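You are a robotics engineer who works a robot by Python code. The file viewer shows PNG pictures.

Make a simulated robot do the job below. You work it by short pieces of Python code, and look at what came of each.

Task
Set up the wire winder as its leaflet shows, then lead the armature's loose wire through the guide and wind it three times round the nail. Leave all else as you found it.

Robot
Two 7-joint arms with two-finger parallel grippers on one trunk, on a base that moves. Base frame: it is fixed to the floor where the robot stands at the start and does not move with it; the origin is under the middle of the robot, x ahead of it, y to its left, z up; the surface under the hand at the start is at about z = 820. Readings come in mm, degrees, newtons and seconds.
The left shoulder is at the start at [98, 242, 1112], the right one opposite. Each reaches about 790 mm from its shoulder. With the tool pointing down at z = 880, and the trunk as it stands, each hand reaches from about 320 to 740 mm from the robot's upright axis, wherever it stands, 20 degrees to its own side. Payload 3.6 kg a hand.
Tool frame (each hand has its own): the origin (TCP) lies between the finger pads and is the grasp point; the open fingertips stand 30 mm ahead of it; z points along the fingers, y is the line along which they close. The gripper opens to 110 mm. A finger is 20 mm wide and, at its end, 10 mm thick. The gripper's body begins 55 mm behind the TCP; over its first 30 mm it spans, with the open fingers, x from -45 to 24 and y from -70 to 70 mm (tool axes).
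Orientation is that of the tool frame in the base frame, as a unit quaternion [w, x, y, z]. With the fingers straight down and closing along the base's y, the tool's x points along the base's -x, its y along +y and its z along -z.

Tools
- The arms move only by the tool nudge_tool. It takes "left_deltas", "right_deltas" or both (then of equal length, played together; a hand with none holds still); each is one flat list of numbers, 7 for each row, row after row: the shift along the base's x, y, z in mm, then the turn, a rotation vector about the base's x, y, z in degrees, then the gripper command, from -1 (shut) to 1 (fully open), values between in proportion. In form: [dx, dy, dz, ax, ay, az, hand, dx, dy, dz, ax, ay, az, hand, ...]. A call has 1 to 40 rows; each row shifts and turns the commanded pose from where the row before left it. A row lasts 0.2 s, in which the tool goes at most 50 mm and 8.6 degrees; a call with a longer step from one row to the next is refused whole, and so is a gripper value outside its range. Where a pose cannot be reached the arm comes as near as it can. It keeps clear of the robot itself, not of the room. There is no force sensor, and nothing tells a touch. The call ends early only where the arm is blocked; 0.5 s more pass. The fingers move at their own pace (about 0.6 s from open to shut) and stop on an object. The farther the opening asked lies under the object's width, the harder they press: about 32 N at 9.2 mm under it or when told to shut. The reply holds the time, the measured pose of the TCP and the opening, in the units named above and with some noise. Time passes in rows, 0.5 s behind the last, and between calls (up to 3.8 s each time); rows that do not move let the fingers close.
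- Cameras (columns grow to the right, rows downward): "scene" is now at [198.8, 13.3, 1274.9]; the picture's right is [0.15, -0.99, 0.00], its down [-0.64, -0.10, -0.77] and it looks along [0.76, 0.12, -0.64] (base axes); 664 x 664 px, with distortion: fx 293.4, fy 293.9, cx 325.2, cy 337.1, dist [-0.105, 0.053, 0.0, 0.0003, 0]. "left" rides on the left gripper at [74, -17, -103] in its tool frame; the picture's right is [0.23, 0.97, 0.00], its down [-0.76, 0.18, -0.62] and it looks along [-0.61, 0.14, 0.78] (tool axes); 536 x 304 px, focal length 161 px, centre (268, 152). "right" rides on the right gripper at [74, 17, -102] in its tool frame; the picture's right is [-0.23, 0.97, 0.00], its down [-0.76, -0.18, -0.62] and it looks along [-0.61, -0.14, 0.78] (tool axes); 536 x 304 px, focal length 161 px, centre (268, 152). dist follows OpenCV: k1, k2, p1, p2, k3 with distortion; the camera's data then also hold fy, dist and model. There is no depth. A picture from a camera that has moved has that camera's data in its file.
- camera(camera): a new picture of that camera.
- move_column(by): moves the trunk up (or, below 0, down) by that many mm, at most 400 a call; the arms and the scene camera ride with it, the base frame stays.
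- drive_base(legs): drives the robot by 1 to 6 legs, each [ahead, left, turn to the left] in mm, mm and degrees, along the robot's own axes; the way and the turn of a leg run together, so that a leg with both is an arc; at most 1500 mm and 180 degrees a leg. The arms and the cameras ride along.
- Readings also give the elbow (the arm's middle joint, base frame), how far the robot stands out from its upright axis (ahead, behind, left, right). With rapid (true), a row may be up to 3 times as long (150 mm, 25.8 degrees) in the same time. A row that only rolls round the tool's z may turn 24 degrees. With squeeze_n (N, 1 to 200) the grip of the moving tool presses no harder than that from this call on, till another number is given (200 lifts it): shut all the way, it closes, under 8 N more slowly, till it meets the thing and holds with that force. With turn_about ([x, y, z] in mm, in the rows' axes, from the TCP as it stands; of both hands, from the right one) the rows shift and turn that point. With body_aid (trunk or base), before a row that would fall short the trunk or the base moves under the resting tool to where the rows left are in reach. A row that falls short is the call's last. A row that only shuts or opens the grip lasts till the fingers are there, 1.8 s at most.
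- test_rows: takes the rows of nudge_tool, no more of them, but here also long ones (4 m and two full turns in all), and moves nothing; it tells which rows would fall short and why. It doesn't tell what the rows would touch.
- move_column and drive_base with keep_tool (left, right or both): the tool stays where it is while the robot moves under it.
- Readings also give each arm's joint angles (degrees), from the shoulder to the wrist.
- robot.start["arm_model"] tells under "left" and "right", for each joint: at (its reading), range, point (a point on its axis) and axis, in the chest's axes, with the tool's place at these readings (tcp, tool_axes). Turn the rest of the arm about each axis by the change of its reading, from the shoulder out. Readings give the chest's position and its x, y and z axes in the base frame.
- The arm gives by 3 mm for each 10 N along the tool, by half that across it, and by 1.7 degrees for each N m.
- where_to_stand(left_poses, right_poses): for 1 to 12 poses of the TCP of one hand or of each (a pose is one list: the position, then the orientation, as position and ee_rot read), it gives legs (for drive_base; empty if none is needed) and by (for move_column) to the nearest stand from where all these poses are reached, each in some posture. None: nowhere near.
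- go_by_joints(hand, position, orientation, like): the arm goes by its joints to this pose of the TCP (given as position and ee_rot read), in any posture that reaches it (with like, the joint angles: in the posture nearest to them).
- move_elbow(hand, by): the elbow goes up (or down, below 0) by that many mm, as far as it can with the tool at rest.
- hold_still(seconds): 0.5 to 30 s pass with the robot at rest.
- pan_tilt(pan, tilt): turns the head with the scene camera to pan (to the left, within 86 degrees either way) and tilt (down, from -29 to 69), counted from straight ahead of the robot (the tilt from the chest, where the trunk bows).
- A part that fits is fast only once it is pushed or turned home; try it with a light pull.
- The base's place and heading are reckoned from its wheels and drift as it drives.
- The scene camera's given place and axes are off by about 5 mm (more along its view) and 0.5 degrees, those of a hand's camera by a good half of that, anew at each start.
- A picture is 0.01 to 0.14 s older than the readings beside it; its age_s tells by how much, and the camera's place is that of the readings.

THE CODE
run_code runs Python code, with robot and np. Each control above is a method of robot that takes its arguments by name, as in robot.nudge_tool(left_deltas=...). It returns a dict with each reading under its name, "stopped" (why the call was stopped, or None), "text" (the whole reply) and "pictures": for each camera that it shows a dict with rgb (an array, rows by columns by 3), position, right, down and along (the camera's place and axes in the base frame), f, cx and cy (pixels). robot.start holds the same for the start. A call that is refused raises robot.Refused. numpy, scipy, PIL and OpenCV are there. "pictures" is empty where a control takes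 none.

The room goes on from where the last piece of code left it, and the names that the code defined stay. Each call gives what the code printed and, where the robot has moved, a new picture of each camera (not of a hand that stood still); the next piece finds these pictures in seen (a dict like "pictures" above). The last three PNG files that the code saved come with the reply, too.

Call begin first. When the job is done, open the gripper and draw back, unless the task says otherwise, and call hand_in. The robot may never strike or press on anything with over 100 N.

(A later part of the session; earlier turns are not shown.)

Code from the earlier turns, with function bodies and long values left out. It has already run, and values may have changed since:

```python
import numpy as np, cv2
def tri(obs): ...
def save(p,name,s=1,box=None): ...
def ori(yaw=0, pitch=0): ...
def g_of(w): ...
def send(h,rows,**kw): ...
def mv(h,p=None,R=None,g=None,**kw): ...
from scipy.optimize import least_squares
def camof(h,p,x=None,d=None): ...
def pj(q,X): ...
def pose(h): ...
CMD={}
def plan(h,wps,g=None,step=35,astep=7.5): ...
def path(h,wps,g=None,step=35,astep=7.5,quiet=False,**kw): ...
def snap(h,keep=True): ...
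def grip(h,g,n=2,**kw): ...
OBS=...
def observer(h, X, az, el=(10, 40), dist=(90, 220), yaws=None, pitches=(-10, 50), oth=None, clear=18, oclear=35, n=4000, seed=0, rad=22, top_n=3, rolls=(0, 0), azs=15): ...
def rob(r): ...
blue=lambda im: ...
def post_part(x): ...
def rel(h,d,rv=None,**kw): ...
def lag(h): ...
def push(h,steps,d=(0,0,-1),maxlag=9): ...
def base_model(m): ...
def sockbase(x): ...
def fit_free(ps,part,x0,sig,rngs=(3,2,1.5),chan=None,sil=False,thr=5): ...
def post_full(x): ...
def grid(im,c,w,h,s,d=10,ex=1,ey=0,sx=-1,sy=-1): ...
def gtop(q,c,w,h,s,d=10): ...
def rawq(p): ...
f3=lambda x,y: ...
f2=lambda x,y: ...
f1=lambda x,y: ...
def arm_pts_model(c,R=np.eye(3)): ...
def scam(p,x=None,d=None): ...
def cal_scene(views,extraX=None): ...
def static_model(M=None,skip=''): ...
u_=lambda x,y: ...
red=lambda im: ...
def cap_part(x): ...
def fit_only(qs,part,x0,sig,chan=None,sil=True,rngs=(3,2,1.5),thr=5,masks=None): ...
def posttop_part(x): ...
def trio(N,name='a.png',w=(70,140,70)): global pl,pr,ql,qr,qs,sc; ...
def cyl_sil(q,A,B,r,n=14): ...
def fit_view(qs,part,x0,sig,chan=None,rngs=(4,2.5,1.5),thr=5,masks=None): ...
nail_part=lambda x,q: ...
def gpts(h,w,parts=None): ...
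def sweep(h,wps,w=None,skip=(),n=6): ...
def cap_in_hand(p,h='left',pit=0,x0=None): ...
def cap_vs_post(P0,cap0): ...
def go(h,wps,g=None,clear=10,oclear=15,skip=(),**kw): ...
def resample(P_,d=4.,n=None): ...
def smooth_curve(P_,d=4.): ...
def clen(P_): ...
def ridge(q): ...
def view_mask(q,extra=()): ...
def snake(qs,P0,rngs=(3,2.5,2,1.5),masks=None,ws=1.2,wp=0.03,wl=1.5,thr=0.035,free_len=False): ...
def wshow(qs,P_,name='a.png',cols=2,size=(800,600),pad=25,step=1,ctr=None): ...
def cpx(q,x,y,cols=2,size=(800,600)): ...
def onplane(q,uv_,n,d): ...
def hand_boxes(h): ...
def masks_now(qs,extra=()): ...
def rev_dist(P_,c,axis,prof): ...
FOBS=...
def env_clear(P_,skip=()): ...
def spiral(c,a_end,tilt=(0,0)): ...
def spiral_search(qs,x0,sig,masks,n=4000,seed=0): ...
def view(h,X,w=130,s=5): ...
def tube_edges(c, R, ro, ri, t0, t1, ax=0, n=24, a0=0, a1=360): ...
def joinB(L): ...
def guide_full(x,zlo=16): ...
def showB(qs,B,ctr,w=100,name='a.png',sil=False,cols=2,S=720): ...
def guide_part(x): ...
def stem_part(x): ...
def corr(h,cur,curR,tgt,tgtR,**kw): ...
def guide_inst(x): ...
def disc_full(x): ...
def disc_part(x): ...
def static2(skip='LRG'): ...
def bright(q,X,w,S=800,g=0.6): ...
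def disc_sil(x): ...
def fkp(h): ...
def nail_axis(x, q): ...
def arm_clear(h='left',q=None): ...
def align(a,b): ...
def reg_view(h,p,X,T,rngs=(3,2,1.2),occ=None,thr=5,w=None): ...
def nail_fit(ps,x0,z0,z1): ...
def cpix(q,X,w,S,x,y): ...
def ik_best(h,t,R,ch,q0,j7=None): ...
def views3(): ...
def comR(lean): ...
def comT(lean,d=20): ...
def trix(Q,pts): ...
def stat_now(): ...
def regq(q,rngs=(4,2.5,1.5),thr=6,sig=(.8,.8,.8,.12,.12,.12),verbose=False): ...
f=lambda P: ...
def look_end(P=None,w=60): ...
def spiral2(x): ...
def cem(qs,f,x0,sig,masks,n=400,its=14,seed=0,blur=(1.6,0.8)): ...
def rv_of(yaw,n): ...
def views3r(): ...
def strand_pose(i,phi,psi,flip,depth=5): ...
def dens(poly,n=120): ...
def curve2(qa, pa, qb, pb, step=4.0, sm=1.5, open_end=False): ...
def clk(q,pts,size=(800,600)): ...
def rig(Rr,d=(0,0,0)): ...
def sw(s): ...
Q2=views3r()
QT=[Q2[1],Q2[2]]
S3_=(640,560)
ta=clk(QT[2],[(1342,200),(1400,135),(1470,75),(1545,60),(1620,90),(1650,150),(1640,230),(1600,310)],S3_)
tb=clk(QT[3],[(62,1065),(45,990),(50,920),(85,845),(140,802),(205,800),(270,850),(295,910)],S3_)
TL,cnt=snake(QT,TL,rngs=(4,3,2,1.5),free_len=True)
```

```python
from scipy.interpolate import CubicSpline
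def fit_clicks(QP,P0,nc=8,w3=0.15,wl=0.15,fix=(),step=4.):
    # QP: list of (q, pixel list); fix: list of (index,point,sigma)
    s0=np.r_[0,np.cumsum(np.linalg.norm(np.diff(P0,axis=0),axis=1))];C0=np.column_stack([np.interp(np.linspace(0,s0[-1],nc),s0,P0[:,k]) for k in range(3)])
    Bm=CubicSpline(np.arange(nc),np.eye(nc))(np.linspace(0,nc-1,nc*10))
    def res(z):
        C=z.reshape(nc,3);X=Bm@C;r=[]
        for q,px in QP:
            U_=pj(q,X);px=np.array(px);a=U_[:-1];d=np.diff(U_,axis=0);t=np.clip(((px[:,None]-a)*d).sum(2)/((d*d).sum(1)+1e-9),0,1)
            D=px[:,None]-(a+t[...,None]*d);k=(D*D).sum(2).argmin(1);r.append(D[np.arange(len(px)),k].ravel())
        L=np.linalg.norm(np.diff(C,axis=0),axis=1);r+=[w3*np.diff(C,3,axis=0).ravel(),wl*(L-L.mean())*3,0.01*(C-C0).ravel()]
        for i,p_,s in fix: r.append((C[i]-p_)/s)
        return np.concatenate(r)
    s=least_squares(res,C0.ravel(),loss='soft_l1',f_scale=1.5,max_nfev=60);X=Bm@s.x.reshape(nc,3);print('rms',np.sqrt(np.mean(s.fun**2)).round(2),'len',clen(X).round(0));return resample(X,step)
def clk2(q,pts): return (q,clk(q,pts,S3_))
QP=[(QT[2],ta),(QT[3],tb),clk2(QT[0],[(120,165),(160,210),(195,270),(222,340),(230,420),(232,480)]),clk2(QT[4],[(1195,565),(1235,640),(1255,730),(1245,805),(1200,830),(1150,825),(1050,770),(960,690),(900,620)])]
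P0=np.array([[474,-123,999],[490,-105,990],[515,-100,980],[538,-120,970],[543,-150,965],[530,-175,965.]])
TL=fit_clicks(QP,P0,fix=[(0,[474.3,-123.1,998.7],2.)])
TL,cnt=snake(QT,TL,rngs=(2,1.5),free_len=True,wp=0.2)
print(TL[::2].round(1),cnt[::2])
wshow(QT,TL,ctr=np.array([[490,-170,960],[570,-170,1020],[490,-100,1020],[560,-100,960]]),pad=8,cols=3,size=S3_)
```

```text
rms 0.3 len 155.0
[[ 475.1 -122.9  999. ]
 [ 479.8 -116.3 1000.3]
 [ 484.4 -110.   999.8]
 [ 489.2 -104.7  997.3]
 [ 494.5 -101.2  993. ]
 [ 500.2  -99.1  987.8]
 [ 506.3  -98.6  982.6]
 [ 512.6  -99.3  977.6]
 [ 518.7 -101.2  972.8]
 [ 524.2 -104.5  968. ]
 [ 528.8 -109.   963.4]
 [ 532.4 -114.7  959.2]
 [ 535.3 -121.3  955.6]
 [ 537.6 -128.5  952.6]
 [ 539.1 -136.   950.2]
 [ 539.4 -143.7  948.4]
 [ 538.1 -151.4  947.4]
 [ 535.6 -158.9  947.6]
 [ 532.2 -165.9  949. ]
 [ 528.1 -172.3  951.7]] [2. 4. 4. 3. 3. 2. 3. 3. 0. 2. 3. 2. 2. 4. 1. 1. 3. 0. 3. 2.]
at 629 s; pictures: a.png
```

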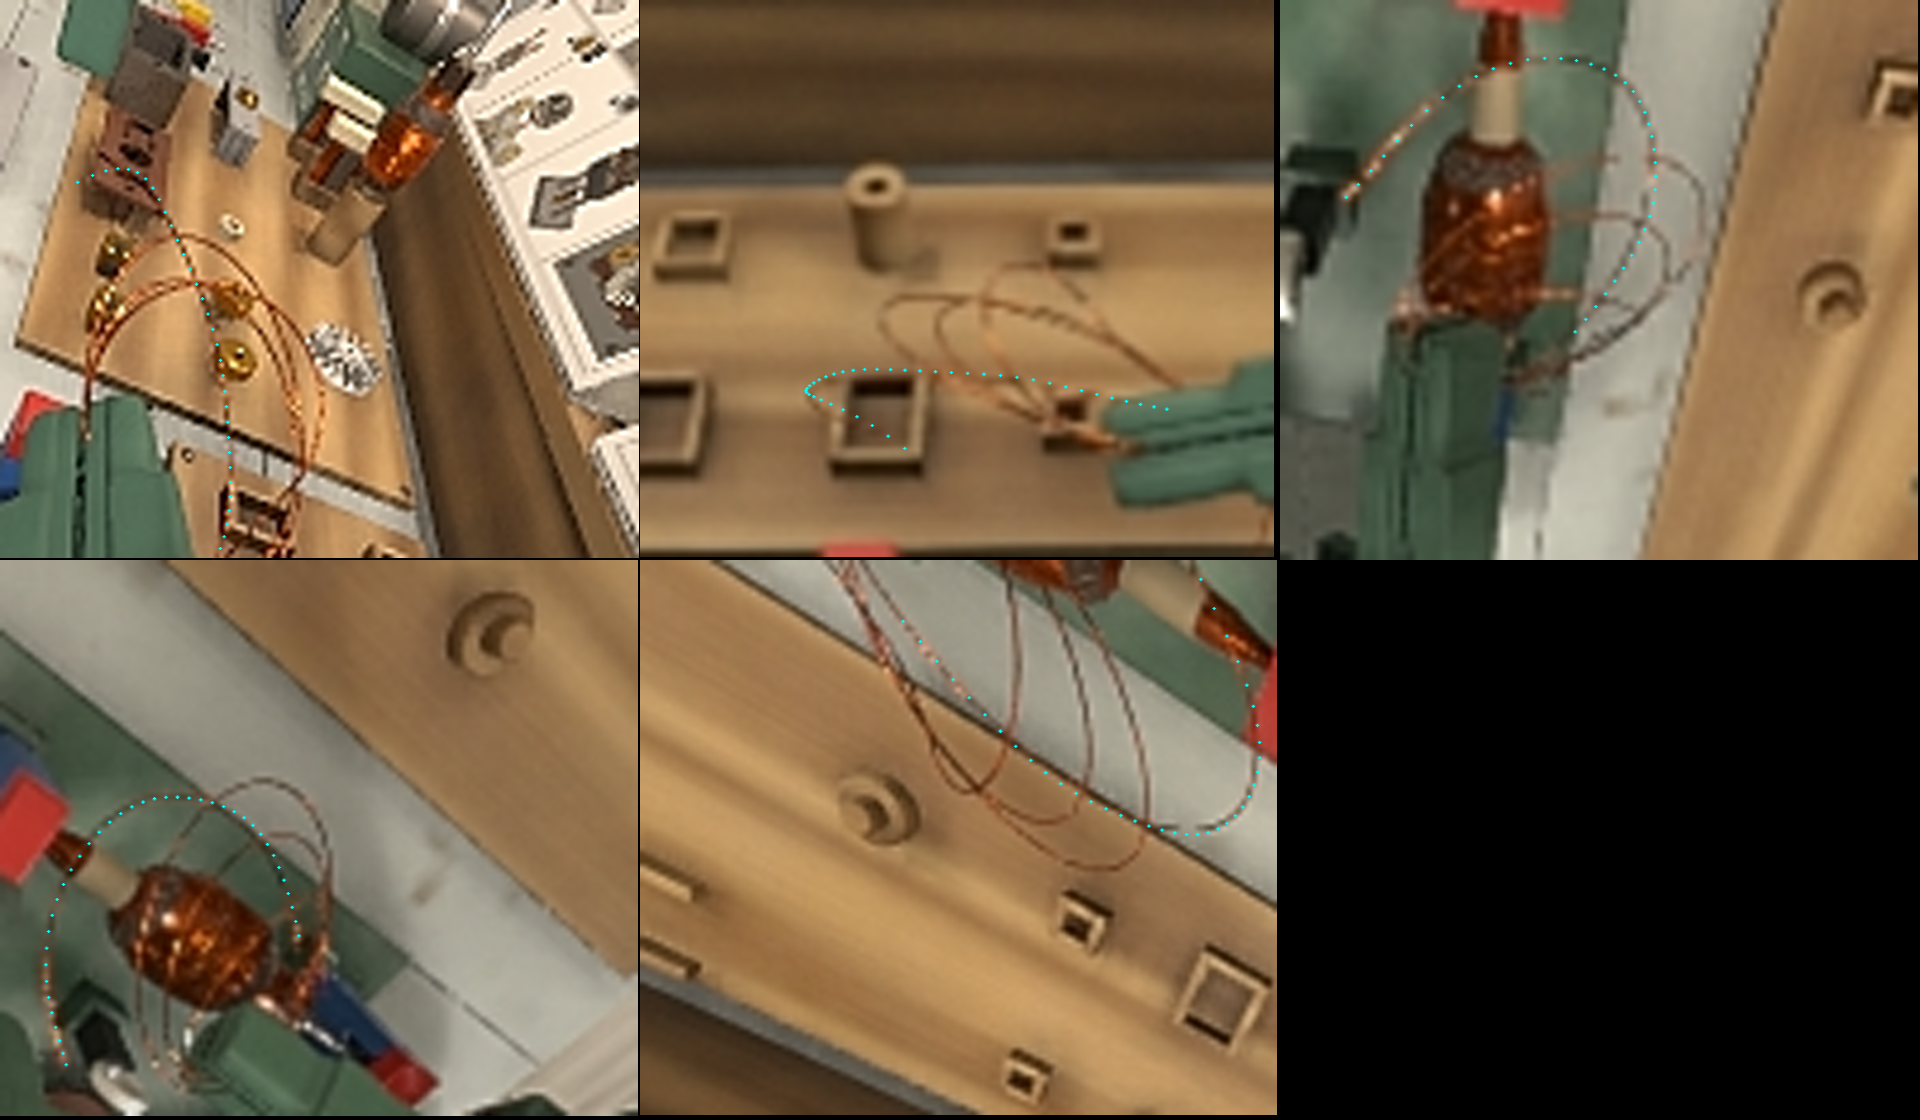

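```python
Rt=ori(234,0);Pt=np.array([480.3,-115.8,1000.2])
go('left',[([500,-60,1090],ori(110,0)),([490,-90,1080],ori(180,0)),([480.3,-115.8,1075],Rt),(Pt+[0,0,48],Rt)],g=g_of(20))
Q1=views3r()
wshow(Q1,TL,ctr=np.array([[470,-140,980],[530,-140,1020],[470,-95,1020],[520,-95,980]]),pad=8,cols=3,size=S3_);print(Q1[0]['t'])
```

```text
sweep [(113, 'postL', 105), (128, 'postL', 76), (123, 'postL', 62), (96, 'postL', 39)]
left at [ 481.9 -115.7 1051.1] w=20.6 err [1.6 0.1 2.9] rot [-0.   0.1 -0.3] j [134.0, 22.3, -107.5, 110.9, -89.5, 91.5, 107.5]
[ 480.6  -114.79 1051.78]
at 636 s; pictures: scene, left, a.png
```

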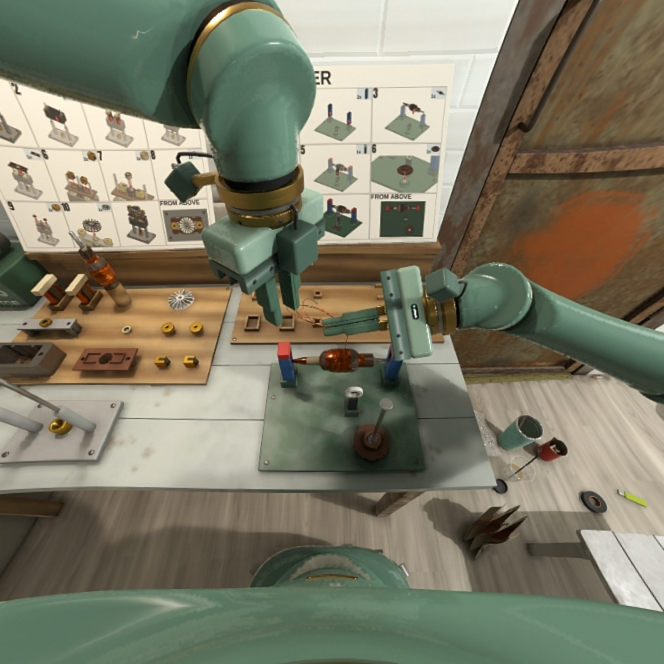

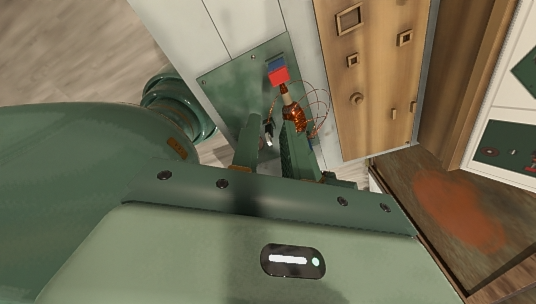

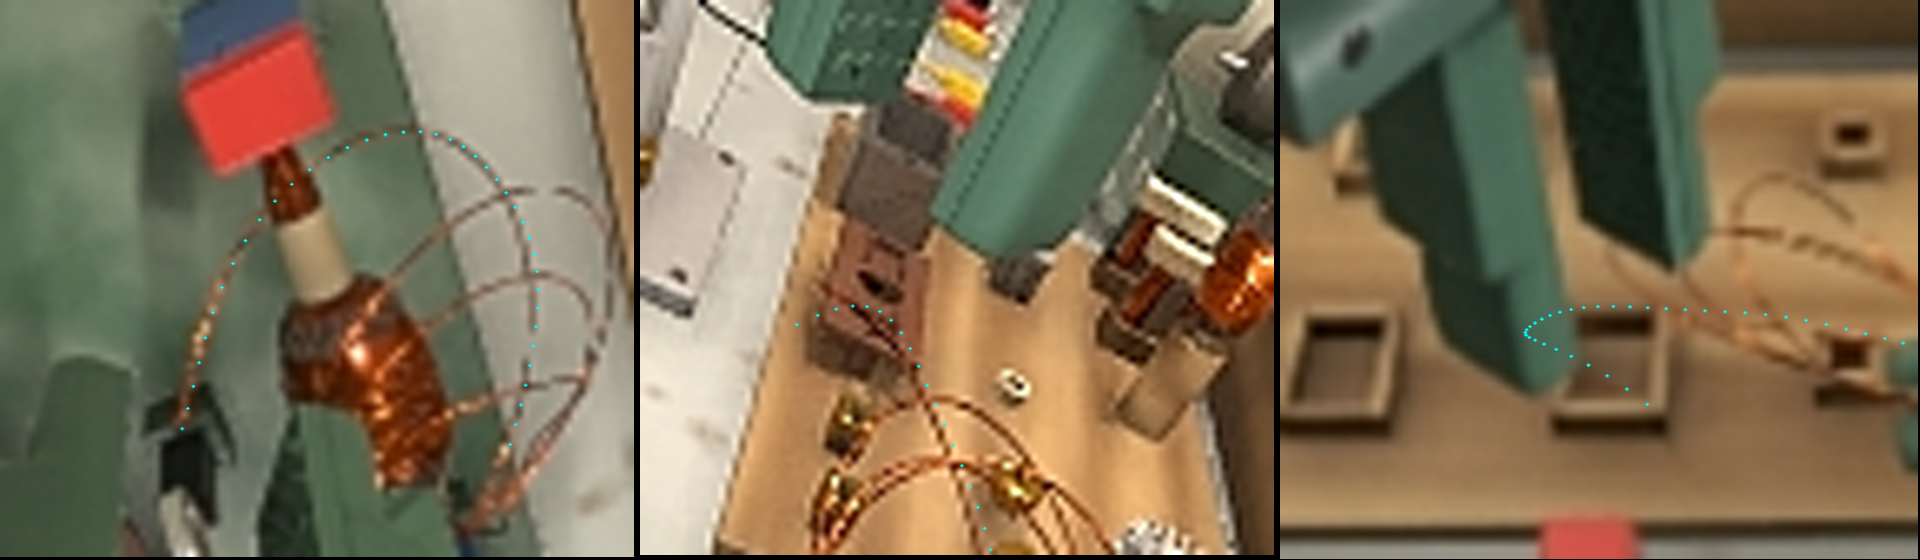

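```python
e,rs=tri([(Q1[0],*cpx(Q1[0],180,422,size=S3_)),(Q1[1],*cpx(Q1[1],820,287,size=S3_)),(QT[2],*ta[0]),(QT[3],*tb[0])]);print(e,rs)
QP2=QP+[clk2(Q1[1],[(820,287),(850,305),(885,338),(915,375),(945,440)]),clk2(Q1[0],[(180,422),(205,330),(240,245),(320,162),(400,130),(470,152),(520,215)])]
TL=fit_clicks(QP2,TL,fix=[(0,e,1.)],nc=7,w3=0.25)
print(TL[:10].round(1));print(((TL[:9]-Q1[0]['t'])@Q1[0]['R']).round(1))
wshow(Q1,TL,ctr=np.array([[470,-140,980],[530,-140,1020],[470,-95,1020],[520,-95,980]]),pad=8,cols=3,size=S3_)
```

```text
[ 475.95 -120.07 1003.81] [array([-0.1,  0.6]), array([-0.3, -0.2]), array([ 0.6, -0.7]), array([0.2, 0.3])]
rms 0.38 len 153.0
[[ 475.9 -120.3 1004. ]
 [ 477.9 -117.2 1002.7]
 [ 480.1 -114.1 1001.2]
 [ 482.5 -111.3  999.7]
 [ 485.  -108.6  997.9]
 [ 487.7 -106.3  996.1]
 [ 490.5 -104.1  994.2]
 [ 493.4 -102.3  992.1]
 [ 496.4 -100.8  990. ]
 [ 499.6  -99.7  987.7]]
[[-7.2 -0.5 47.8]
 [-3.4 -0.8 49.1]
 [ 0.3 -0.8 50.5]
 [ 4.  -0.6 52.1]
 [ 7.6 -0.1 53.8]
 [11.1  0.6 55.6]
 [14.5  1.6 57.6]
 [17.7  2.9 59.6]
 [20.7  4.5 61.8]]
at 636 s; pictures: a.png
```

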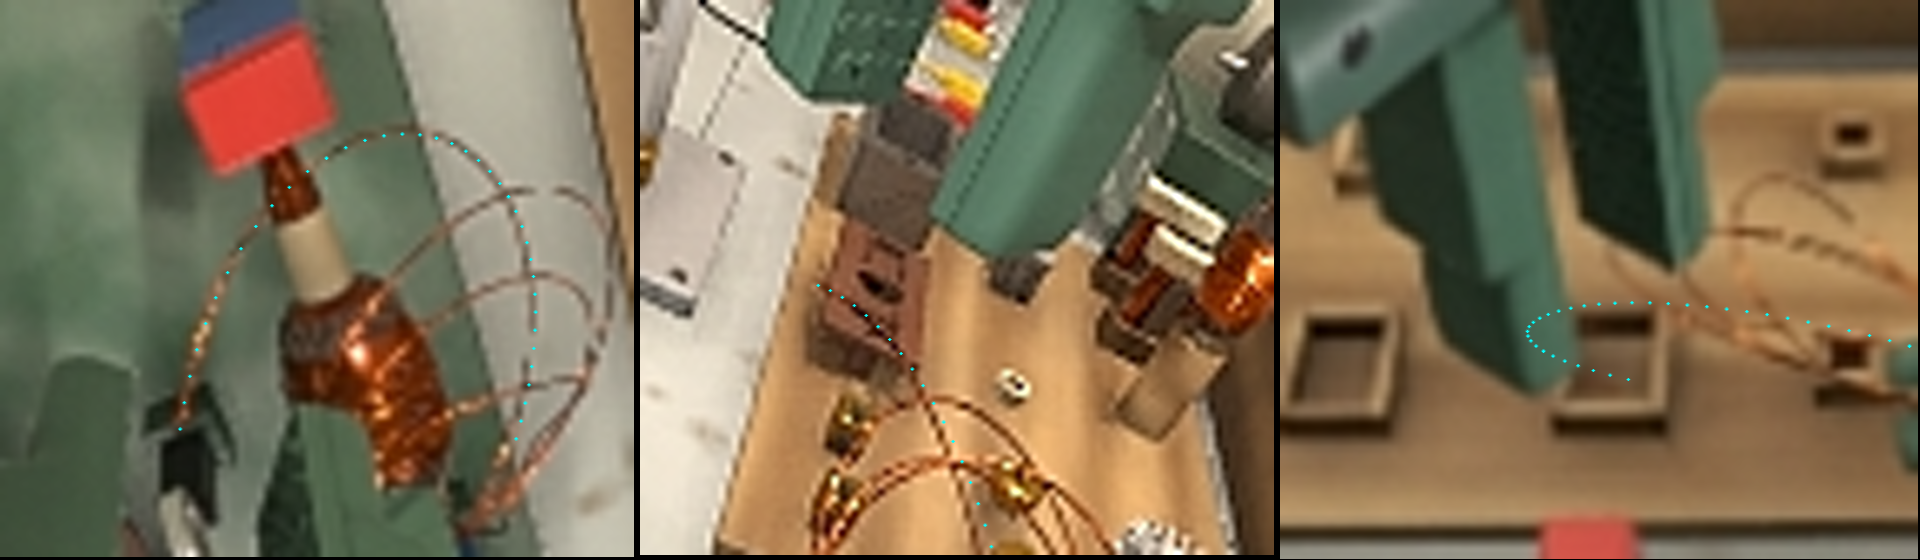

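```python
Rt=ori(234,22);Pt=TL[2]+0.2*(TL[3]-TL[2])+[0,-0.5,-2]
go('left',[(Pt-45*Rt[:,2],Rt),(Pt-19*Rt[:,2],Rt)],step=10)
Q1=views3r();print(((TL[:7]-Q1[0]['t'])@Q1[0]['R']).round(1))
grip('left',-1,2)
t0=CMD['left'][0]
go('left',[(t0+[-3,30,-8],ori(205,15))],step=10,astep=5)
Q2=views3r()
wshow(Q1+Q2,None,ctr=np.array([[470,-160,950],[540,-160,1020],[460,-75,1020],[540,-75,960]]),pad=8,cols=3,size=S3_)
```

```text
sweep [(87, 'postL', 42), (63, 'postL', 28)]
left at [ 485.9 -108.8 1018.3] w=20.6 err [ 1.2 -0.5  1.8] rot [-0.3 -0.2 -0.2] j [120.3, 33.3, -104.0, 108.9, -80.4, 81.9, 98.7]
[[-9.  -0.8 20.7]
 [-5.  -1.1 20.5]
 [-1.  -1.1 20.4]
 [ 3.1 -0.9 20.5]
 [ 7.  -0.5 20.7]
 [11.   0.3 21.1]
 [14.8  1.3 21.6]]
left width 0.1
sweep [(55, 'postL', 39)]
left at [ 482.3  -78.9 1011.4] w=0.1 err [ 0.5 -0.6  2.9] rot [-0.1 -0.4 -0.4] j [123.8, 31.2, -108.2, 108.5, -85.2, 91.8, 67.1]
at 640 s; pictures: scene, left, a.png
```

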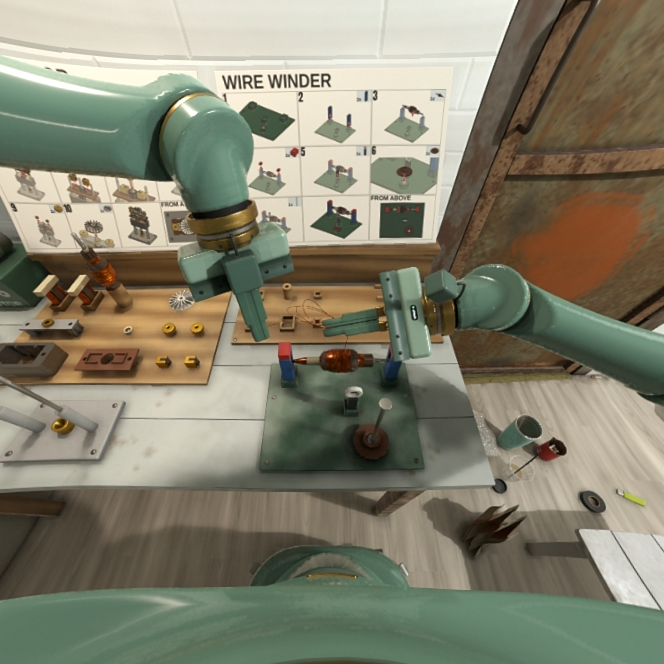

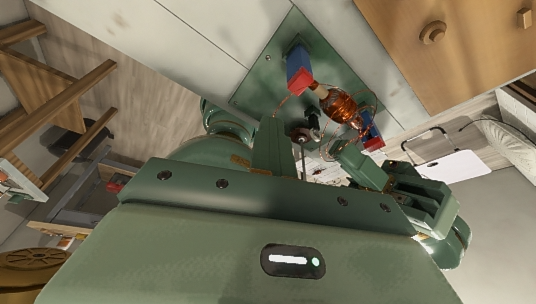

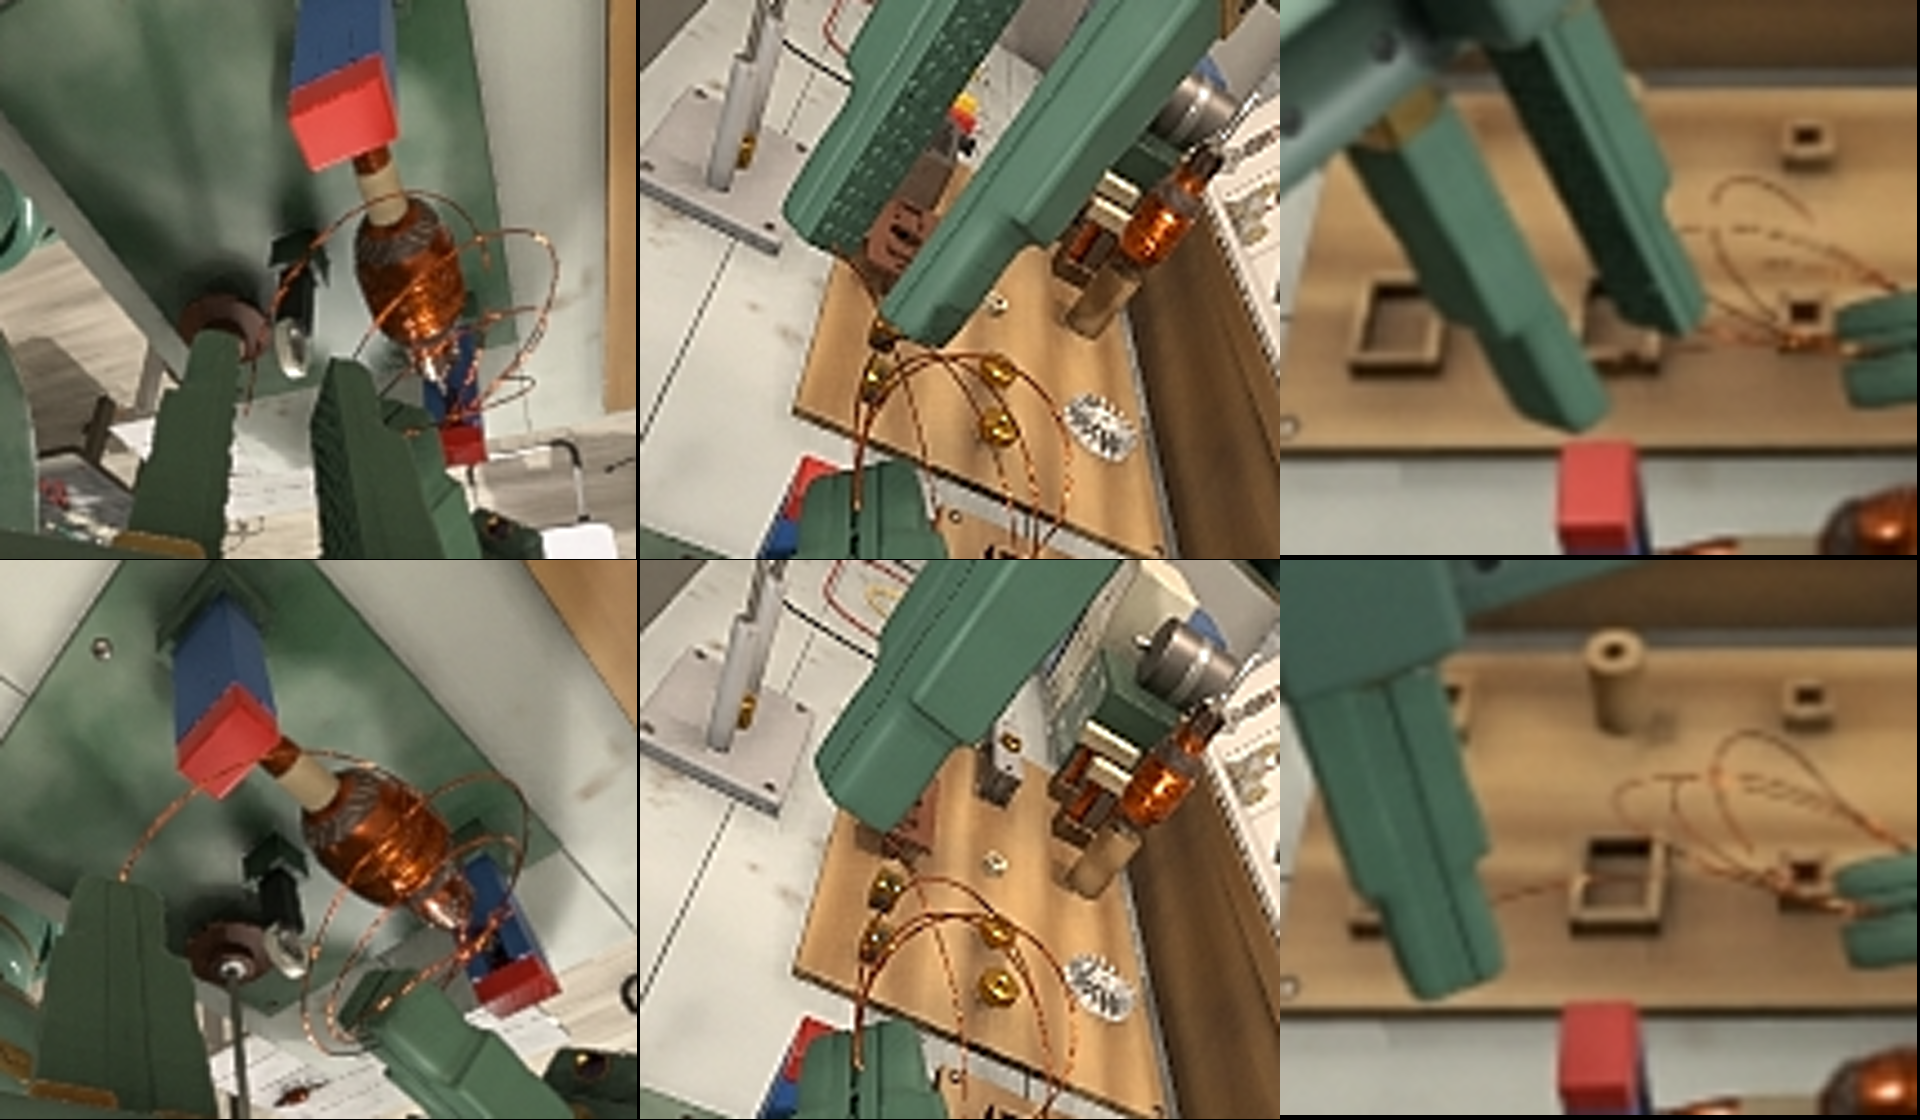

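```python
def tp(h,v): t,R=CMD[h];return t+R@np.array(v,float)
EXr=tp('right',[-10,0,7]);print(EXr,tp('left',[10,0,21]))
def lpose(P,yaw,pit=0,loc=(10,0,21)):
    R=ori(yaw,pit);return np.array(P,float)-R@np.array(loc,float),R
wps=[lpose([489,-62,978],175,12),lpose([495,-48,972],145,8),lpose([498,-38,970],115,4)]
print([np.linalg.norm(t+R@[10,0,21]-EXr).round() for t,R in wps])
go('left',wps,step=10,astep=6);print(arm_clear())
Q1=views3r()
wshow(Q1,None,ctr=np.array([[490,-180,950],[550,-160,1020],[480,-20,1000],[540,-20,950]]),pad=8,cols=3,size=S3_)
```

```text
[ 501.47 -186.46  972.87] [485.6  -76.5  985.67]
[np.float64(125.0), np.float64(139.0), np.float64(149.0)]
sweep [(51, 'postL', 70), (51, 'postL', 74), (56, 'postL', 82)]
left at [495.7 -29.7 993.9] w=0.1 err [1.3 0.6 2.3] rot [-0.4  0.4 -0.1] j [130.7, 33.3, -116.5, 115.8, -96.5, 90.3, -18.0]
(200, array([ 400.,  218., 1264.]))
at 644 s; pictures: scene, left, a.png
```

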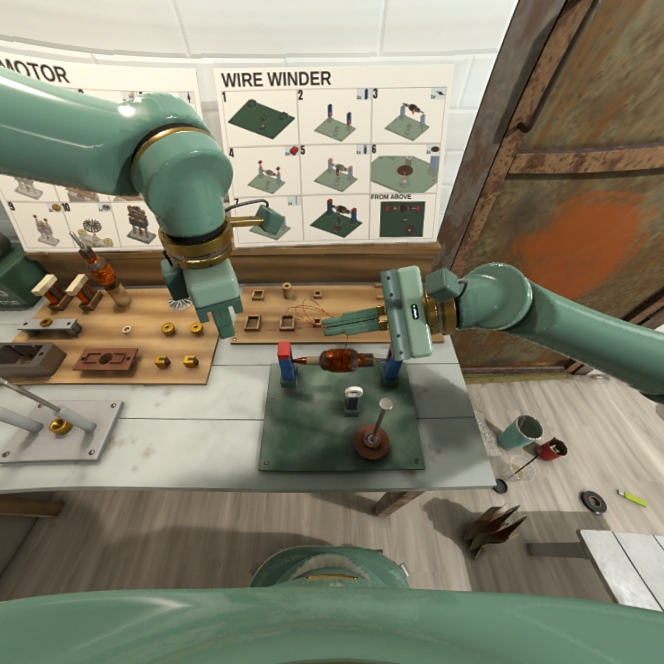

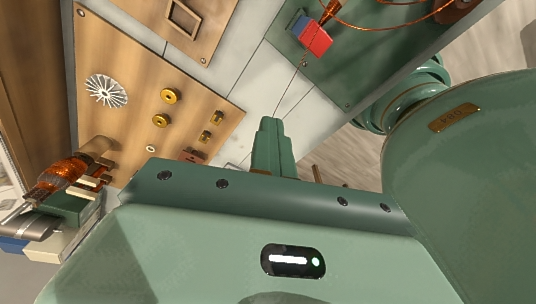

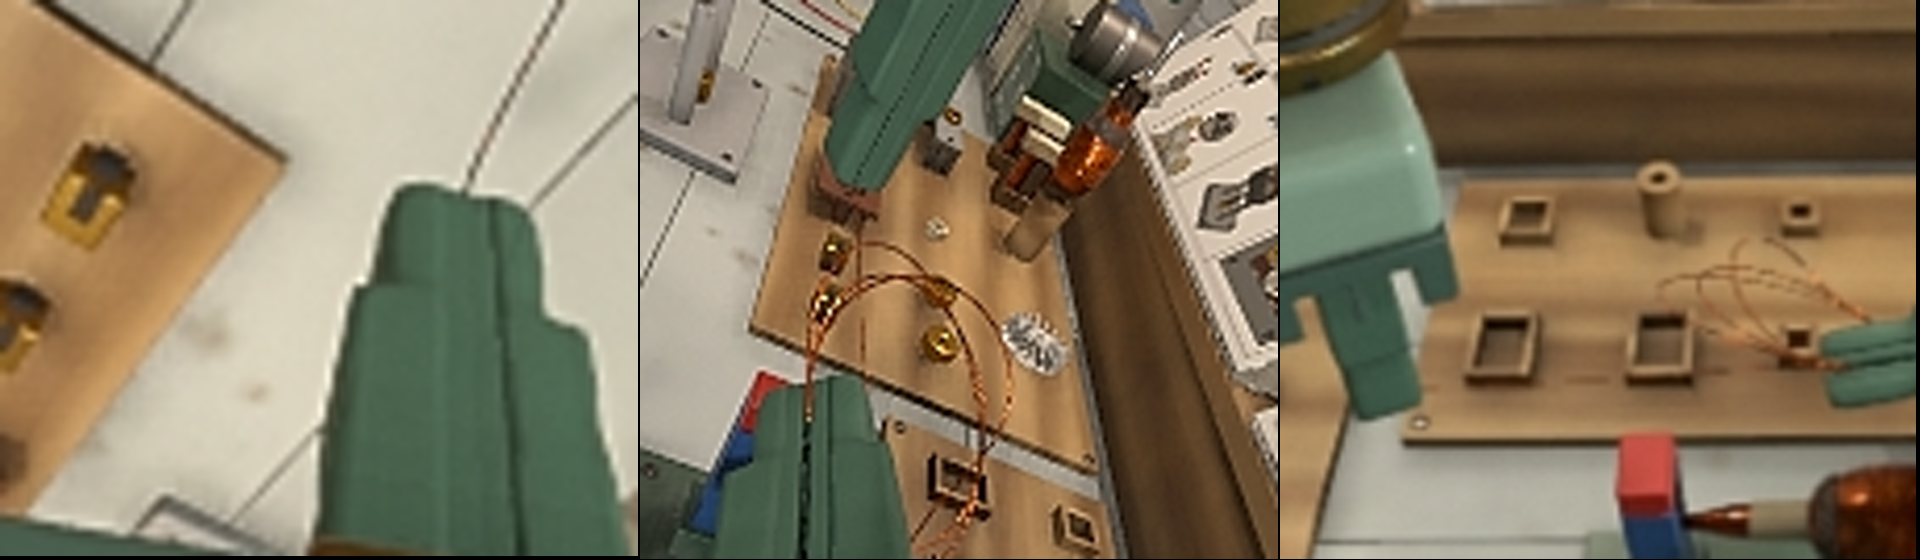

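```python
import inspect
print(pose('left')); print(pose('right'))
```

```text
(array([495.68, -29.69, 993.9 ]), array([[ 0.42, -0.91, -0.04],
       [-0.91, -0.42,  0.06],
       [-0.07,  0.01, -1.  ]]))
(array([ 494.86, -193.02,  982.4 ]), array([[-0.62,  0.79,  0.01],
       [ 0.21,  0.16,  0.97],
       [ 0.76,  0.6 , -0.26]]))
at 644 s; pictures: none, as the robot has not moved
```

```python
Q=views3r()
save(cv2.resize(Q[2]['rgb'],None,fx=1.8,fy=1.8,interpolation=cv2.INTER_CUBIC),'a.png')
save(cv2.resize(Q[0]['rgb'],None,fx=2.4,fy=2.4,interpolation=cv2.INTER_CUBIC),'b.png')
save(cv2.resize(Q[1]['rgb'],None,fx=2.4,fy=2.4,interpolation=cv2.INTER_CUBIC),'c.png')
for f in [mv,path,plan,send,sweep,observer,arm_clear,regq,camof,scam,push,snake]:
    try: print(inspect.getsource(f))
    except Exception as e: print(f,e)
print(OBS.keys())
```

```text
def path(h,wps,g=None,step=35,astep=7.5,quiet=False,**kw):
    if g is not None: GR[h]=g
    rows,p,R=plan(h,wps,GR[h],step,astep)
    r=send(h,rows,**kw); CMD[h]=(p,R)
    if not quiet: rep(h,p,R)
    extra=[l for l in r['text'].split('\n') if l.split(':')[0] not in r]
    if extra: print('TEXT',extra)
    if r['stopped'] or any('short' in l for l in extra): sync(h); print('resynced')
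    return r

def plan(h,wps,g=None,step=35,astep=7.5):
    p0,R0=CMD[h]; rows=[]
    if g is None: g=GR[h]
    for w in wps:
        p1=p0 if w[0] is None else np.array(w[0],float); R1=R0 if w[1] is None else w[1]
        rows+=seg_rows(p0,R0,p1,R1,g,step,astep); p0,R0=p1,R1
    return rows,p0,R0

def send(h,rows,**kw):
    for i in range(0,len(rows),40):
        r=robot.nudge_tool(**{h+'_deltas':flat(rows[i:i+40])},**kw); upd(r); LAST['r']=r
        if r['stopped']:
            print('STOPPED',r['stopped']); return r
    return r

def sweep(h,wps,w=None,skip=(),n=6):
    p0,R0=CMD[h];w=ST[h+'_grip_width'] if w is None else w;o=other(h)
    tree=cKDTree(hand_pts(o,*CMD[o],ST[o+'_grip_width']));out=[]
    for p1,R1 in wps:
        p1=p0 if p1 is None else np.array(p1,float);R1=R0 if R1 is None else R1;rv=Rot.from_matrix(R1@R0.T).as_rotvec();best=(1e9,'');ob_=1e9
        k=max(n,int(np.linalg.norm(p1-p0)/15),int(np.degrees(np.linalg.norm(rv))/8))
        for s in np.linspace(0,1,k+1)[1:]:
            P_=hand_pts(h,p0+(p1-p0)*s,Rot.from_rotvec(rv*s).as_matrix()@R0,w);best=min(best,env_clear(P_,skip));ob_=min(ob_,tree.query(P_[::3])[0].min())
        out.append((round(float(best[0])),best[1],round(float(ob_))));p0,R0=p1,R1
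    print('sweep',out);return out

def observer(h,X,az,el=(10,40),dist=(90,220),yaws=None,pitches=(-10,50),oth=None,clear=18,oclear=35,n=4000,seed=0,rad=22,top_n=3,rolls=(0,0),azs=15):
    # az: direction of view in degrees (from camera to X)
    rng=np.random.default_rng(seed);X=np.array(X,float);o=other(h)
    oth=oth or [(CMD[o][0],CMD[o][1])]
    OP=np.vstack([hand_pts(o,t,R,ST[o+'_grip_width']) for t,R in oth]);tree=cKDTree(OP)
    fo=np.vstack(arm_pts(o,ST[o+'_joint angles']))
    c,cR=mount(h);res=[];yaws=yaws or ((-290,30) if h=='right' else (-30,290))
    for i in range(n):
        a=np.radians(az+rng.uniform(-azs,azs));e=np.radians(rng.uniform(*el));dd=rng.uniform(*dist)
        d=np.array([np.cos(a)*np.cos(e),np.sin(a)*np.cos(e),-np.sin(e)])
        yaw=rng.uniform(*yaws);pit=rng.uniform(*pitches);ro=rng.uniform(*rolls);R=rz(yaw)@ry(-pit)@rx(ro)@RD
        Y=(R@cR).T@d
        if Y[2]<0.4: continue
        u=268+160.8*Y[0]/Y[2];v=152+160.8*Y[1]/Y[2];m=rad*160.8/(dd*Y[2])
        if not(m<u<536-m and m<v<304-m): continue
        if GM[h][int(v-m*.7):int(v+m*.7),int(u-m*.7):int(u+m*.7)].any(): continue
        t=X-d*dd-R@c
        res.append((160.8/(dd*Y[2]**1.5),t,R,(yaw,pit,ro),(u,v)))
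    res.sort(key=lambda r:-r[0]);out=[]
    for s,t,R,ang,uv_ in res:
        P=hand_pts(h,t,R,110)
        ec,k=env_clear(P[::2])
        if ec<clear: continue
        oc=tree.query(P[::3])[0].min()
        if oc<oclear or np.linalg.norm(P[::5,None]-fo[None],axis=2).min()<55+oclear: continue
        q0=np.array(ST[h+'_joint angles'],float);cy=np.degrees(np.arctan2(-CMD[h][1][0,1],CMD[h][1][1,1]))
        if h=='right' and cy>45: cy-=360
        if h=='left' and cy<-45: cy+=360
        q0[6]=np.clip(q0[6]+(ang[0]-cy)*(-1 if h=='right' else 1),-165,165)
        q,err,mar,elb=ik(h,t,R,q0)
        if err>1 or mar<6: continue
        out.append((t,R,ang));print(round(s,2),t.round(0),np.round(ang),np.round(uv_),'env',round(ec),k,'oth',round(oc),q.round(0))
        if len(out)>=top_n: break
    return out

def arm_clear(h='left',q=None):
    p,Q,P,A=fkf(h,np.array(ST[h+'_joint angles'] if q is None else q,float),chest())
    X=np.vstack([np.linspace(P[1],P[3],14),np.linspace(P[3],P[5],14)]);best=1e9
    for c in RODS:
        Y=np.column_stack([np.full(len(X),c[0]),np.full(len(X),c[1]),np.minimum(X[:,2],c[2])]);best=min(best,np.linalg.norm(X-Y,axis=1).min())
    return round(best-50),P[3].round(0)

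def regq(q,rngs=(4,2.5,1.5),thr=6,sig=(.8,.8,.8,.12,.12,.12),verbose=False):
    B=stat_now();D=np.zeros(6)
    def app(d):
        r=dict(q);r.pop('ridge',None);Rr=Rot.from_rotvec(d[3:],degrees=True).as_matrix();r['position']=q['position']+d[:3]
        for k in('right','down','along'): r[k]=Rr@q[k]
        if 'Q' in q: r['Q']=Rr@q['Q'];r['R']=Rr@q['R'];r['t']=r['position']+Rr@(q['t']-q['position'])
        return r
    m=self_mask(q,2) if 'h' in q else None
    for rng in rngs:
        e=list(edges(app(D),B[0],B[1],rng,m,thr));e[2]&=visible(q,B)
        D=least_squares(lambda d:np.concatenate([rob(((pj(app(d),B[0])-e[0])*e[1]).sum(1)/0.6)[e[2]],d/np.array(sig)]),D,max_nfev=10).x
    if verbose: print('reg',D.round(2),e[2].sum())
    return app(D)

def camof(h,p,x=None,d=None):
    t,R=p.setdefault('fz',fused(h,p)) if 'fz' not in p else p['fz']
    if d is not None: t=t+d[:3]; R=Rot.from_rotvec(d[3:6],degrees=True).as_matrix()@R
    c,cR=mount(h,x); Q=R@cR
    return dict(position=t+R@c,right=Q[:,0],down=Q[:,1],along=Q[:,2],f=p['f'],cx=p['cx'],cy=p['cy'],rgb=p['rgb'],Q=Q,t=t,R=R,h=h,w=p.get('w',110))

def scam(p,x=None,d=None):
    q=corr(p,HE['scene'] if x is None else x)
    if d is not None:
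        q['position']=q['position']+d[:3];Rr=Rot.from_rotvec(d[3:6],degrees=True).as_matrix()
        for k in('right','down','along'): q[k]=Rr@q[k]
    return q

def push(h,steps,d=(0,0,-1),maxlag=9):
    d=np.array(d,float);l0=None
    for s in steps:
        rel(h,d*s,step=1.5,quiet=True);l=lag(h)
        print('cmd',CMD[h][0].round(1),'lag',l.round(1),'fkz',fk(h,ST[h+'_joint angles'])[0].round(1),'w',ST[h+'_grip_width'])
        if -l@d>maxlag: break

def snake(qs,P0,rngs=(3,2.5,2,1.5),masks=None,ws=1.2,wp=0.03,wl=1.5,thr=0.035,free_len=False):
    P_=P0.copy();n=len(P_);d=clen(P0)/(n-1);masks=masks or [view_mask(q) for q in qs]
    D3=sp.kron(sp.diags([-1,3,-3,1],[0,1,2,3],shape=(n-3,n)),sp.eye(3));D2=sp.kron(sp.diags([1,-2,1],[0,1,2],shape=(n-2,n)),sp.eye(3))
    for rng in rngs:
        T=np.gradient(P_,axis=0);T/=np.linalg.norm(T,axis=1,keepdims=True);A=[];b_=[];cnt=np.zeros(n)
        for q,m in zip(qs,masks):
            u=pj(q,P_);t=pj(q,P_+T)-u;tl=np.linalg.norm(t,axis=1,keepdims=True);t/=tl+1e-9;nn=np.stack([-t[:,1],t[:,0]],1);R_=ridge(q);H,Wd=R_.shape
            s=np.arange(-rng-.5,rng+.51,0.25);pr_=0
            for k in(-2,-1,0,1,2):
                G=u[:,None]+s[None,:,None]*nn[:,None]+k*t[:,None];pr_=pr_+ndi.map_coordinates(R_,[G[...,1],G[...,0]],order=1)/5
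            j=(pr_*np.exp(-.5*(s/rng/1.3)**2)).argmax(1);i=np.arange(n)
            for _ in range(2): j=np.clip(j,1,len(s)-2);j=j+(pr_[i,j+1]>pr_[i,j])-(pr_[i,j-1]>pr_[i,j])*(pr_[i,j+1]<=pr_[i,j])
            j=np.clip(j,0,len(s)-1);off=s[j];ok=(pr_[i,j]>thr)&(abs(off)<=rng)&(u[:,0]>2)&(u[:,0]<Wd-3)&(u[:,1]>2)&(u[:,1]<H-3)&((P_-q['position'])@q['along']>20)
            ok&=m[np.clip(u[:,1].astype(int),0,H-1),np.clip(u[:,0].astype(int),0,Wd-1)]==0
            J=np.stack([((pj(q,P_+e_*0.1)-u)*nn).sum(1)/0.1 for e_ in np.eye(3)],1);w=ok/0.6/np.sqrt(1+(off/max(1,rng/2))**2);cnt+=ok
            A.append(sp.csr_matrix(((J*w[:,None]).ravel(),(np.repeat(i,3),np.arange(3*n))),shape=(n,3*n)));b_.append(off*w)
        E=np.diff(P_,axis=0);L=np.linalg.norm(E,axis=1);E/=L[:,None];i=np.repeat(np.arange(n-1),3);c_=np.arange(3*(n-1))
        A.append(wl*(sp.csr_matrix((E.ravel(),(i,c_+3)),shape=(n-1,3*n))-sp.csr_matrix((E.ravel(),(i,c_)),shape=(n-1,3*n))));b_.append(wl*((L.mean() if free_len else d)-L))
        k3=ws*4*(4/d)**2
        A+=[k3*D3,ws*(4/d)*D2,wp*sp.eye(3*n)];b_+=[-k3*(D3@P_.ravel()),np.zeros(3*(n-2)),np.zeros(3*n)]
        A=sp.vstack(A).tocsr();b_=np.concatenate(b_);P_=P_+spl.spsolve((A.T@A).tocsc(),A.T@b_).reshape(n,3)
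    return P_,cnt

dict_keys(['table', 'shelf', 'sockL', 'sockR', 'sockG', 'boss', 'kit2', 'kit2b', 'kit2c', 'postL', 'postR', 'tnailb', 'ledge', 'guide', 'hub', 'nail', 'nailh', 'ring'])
at 644 s; pictures: a.png, b.png, c.png
```

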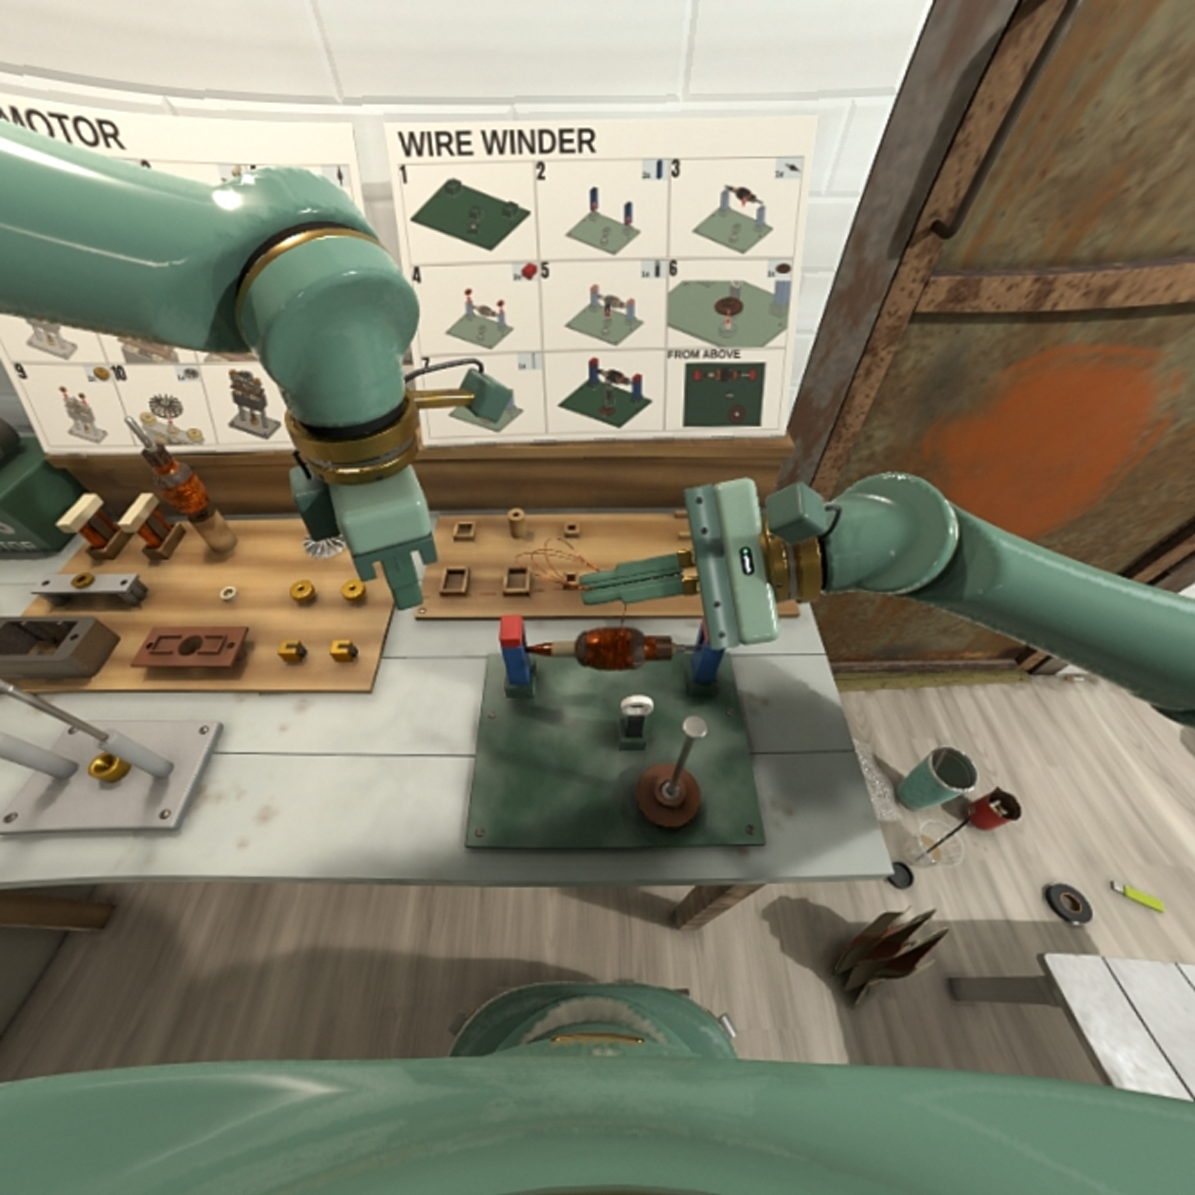

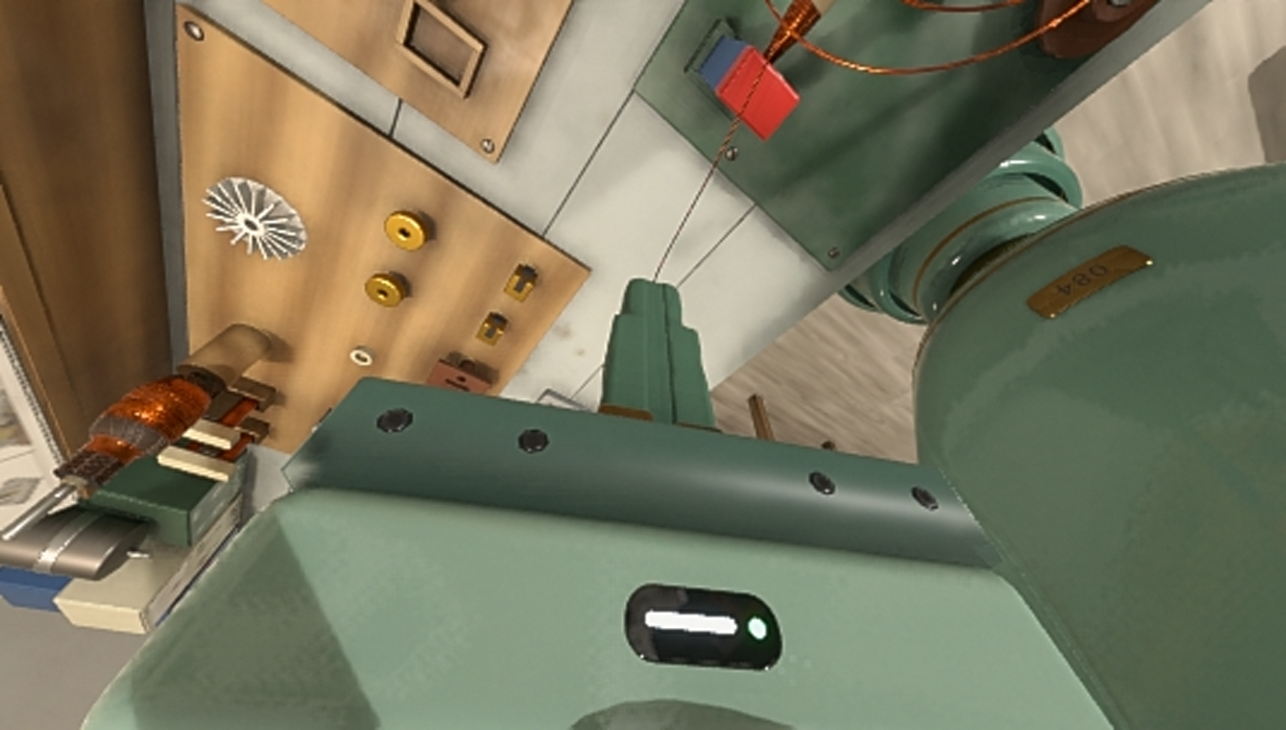

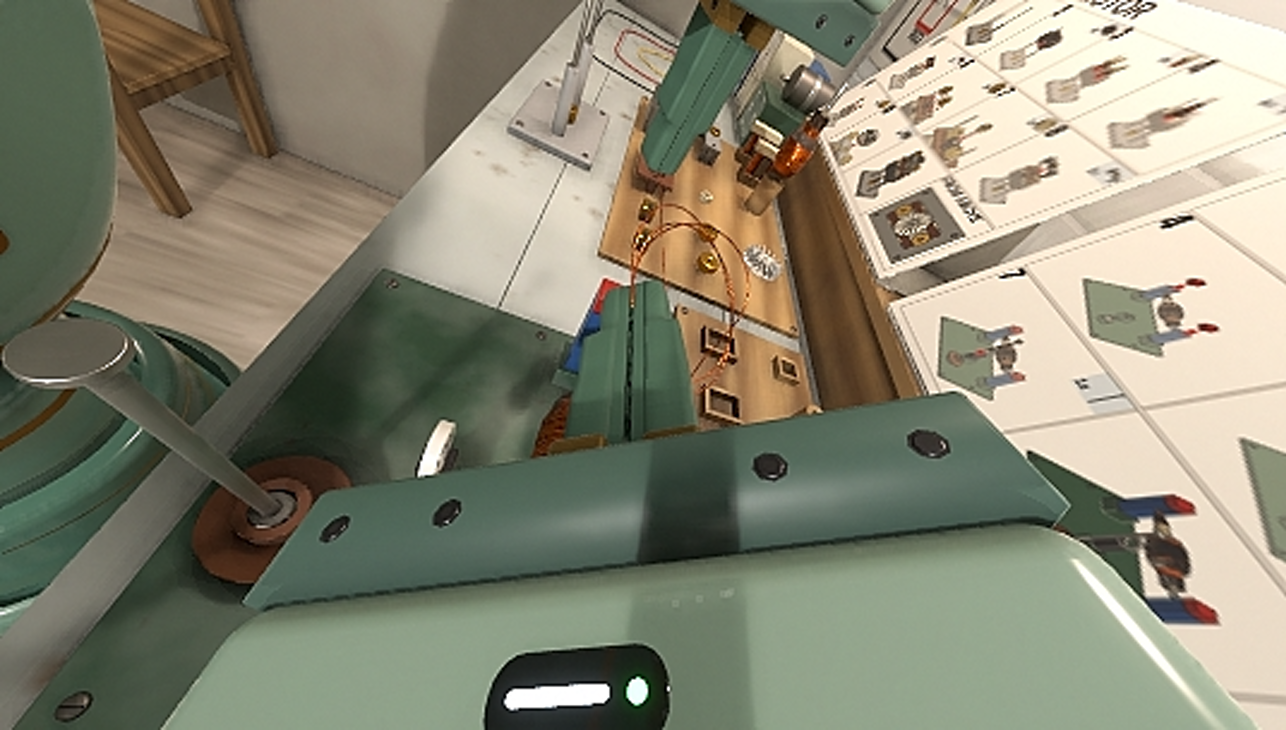

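```python
def zoom(q,box,s,name=None):
    x0,y0,x1,y1=box
    im=cv2.resize(q['rgb'][y0:y1,x0:x1],None,fx=s,fy=s,interpolation=cv2.INTER_CUBIC)
    if name: save(im,name)
    return im
zoom(Q[2],(200,280,380,390),7,'a.png')
zoom(Q[1],(220,40,340,190),7,'b.png')
print(OBS,FOBS)
```

```text
{'table': ([323, -425, 0], [800, 900, 827]), 'shelf': ([760, -425, 820], [900, 900, 930]), 'sockL': ([483, -116, 820], [519, -88, 847]), 'sockR': ([484, -290, 820], [520, -262, 847]), 'sockG': ([430, -219, 820], [453, -196, 847]), 'boss': ([357, -262, 820], [412, -207, 842]), 'kit2': ([560, 40, 820], [750, 500, 860]), 'kit2b': ([650, 130, 820], [750, 500, 1020]), 'kit2c': ([340, 170, 820], [480, 400, 1020]), 'postL': ([487, -112, 820], [515, -92, 922]), 'postR': ([488, -286, 820], [516, -266, 922]), 'tnailb': ([692, -94, 820], [713, -73, 862]), 'ledge': ([747, -402, 912], [900, 900, 928]), 'guide': ([434, -215, 820], [449, -200, 883]), 'hub': ([372, -247, 820], [398, -222, 853]), 'nail': ([381, -239, 820], [389, -231, 977]), 'nailh': ([376, -243, 972], [393, -226, 978]), 'ring': ([438, -220.5, 880], [444.5, -194.3, 905.5])} {'arm': <function <lambda> at 0x7f748084cfe0>}
at 644 s; pictures: a.png, b.png
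```

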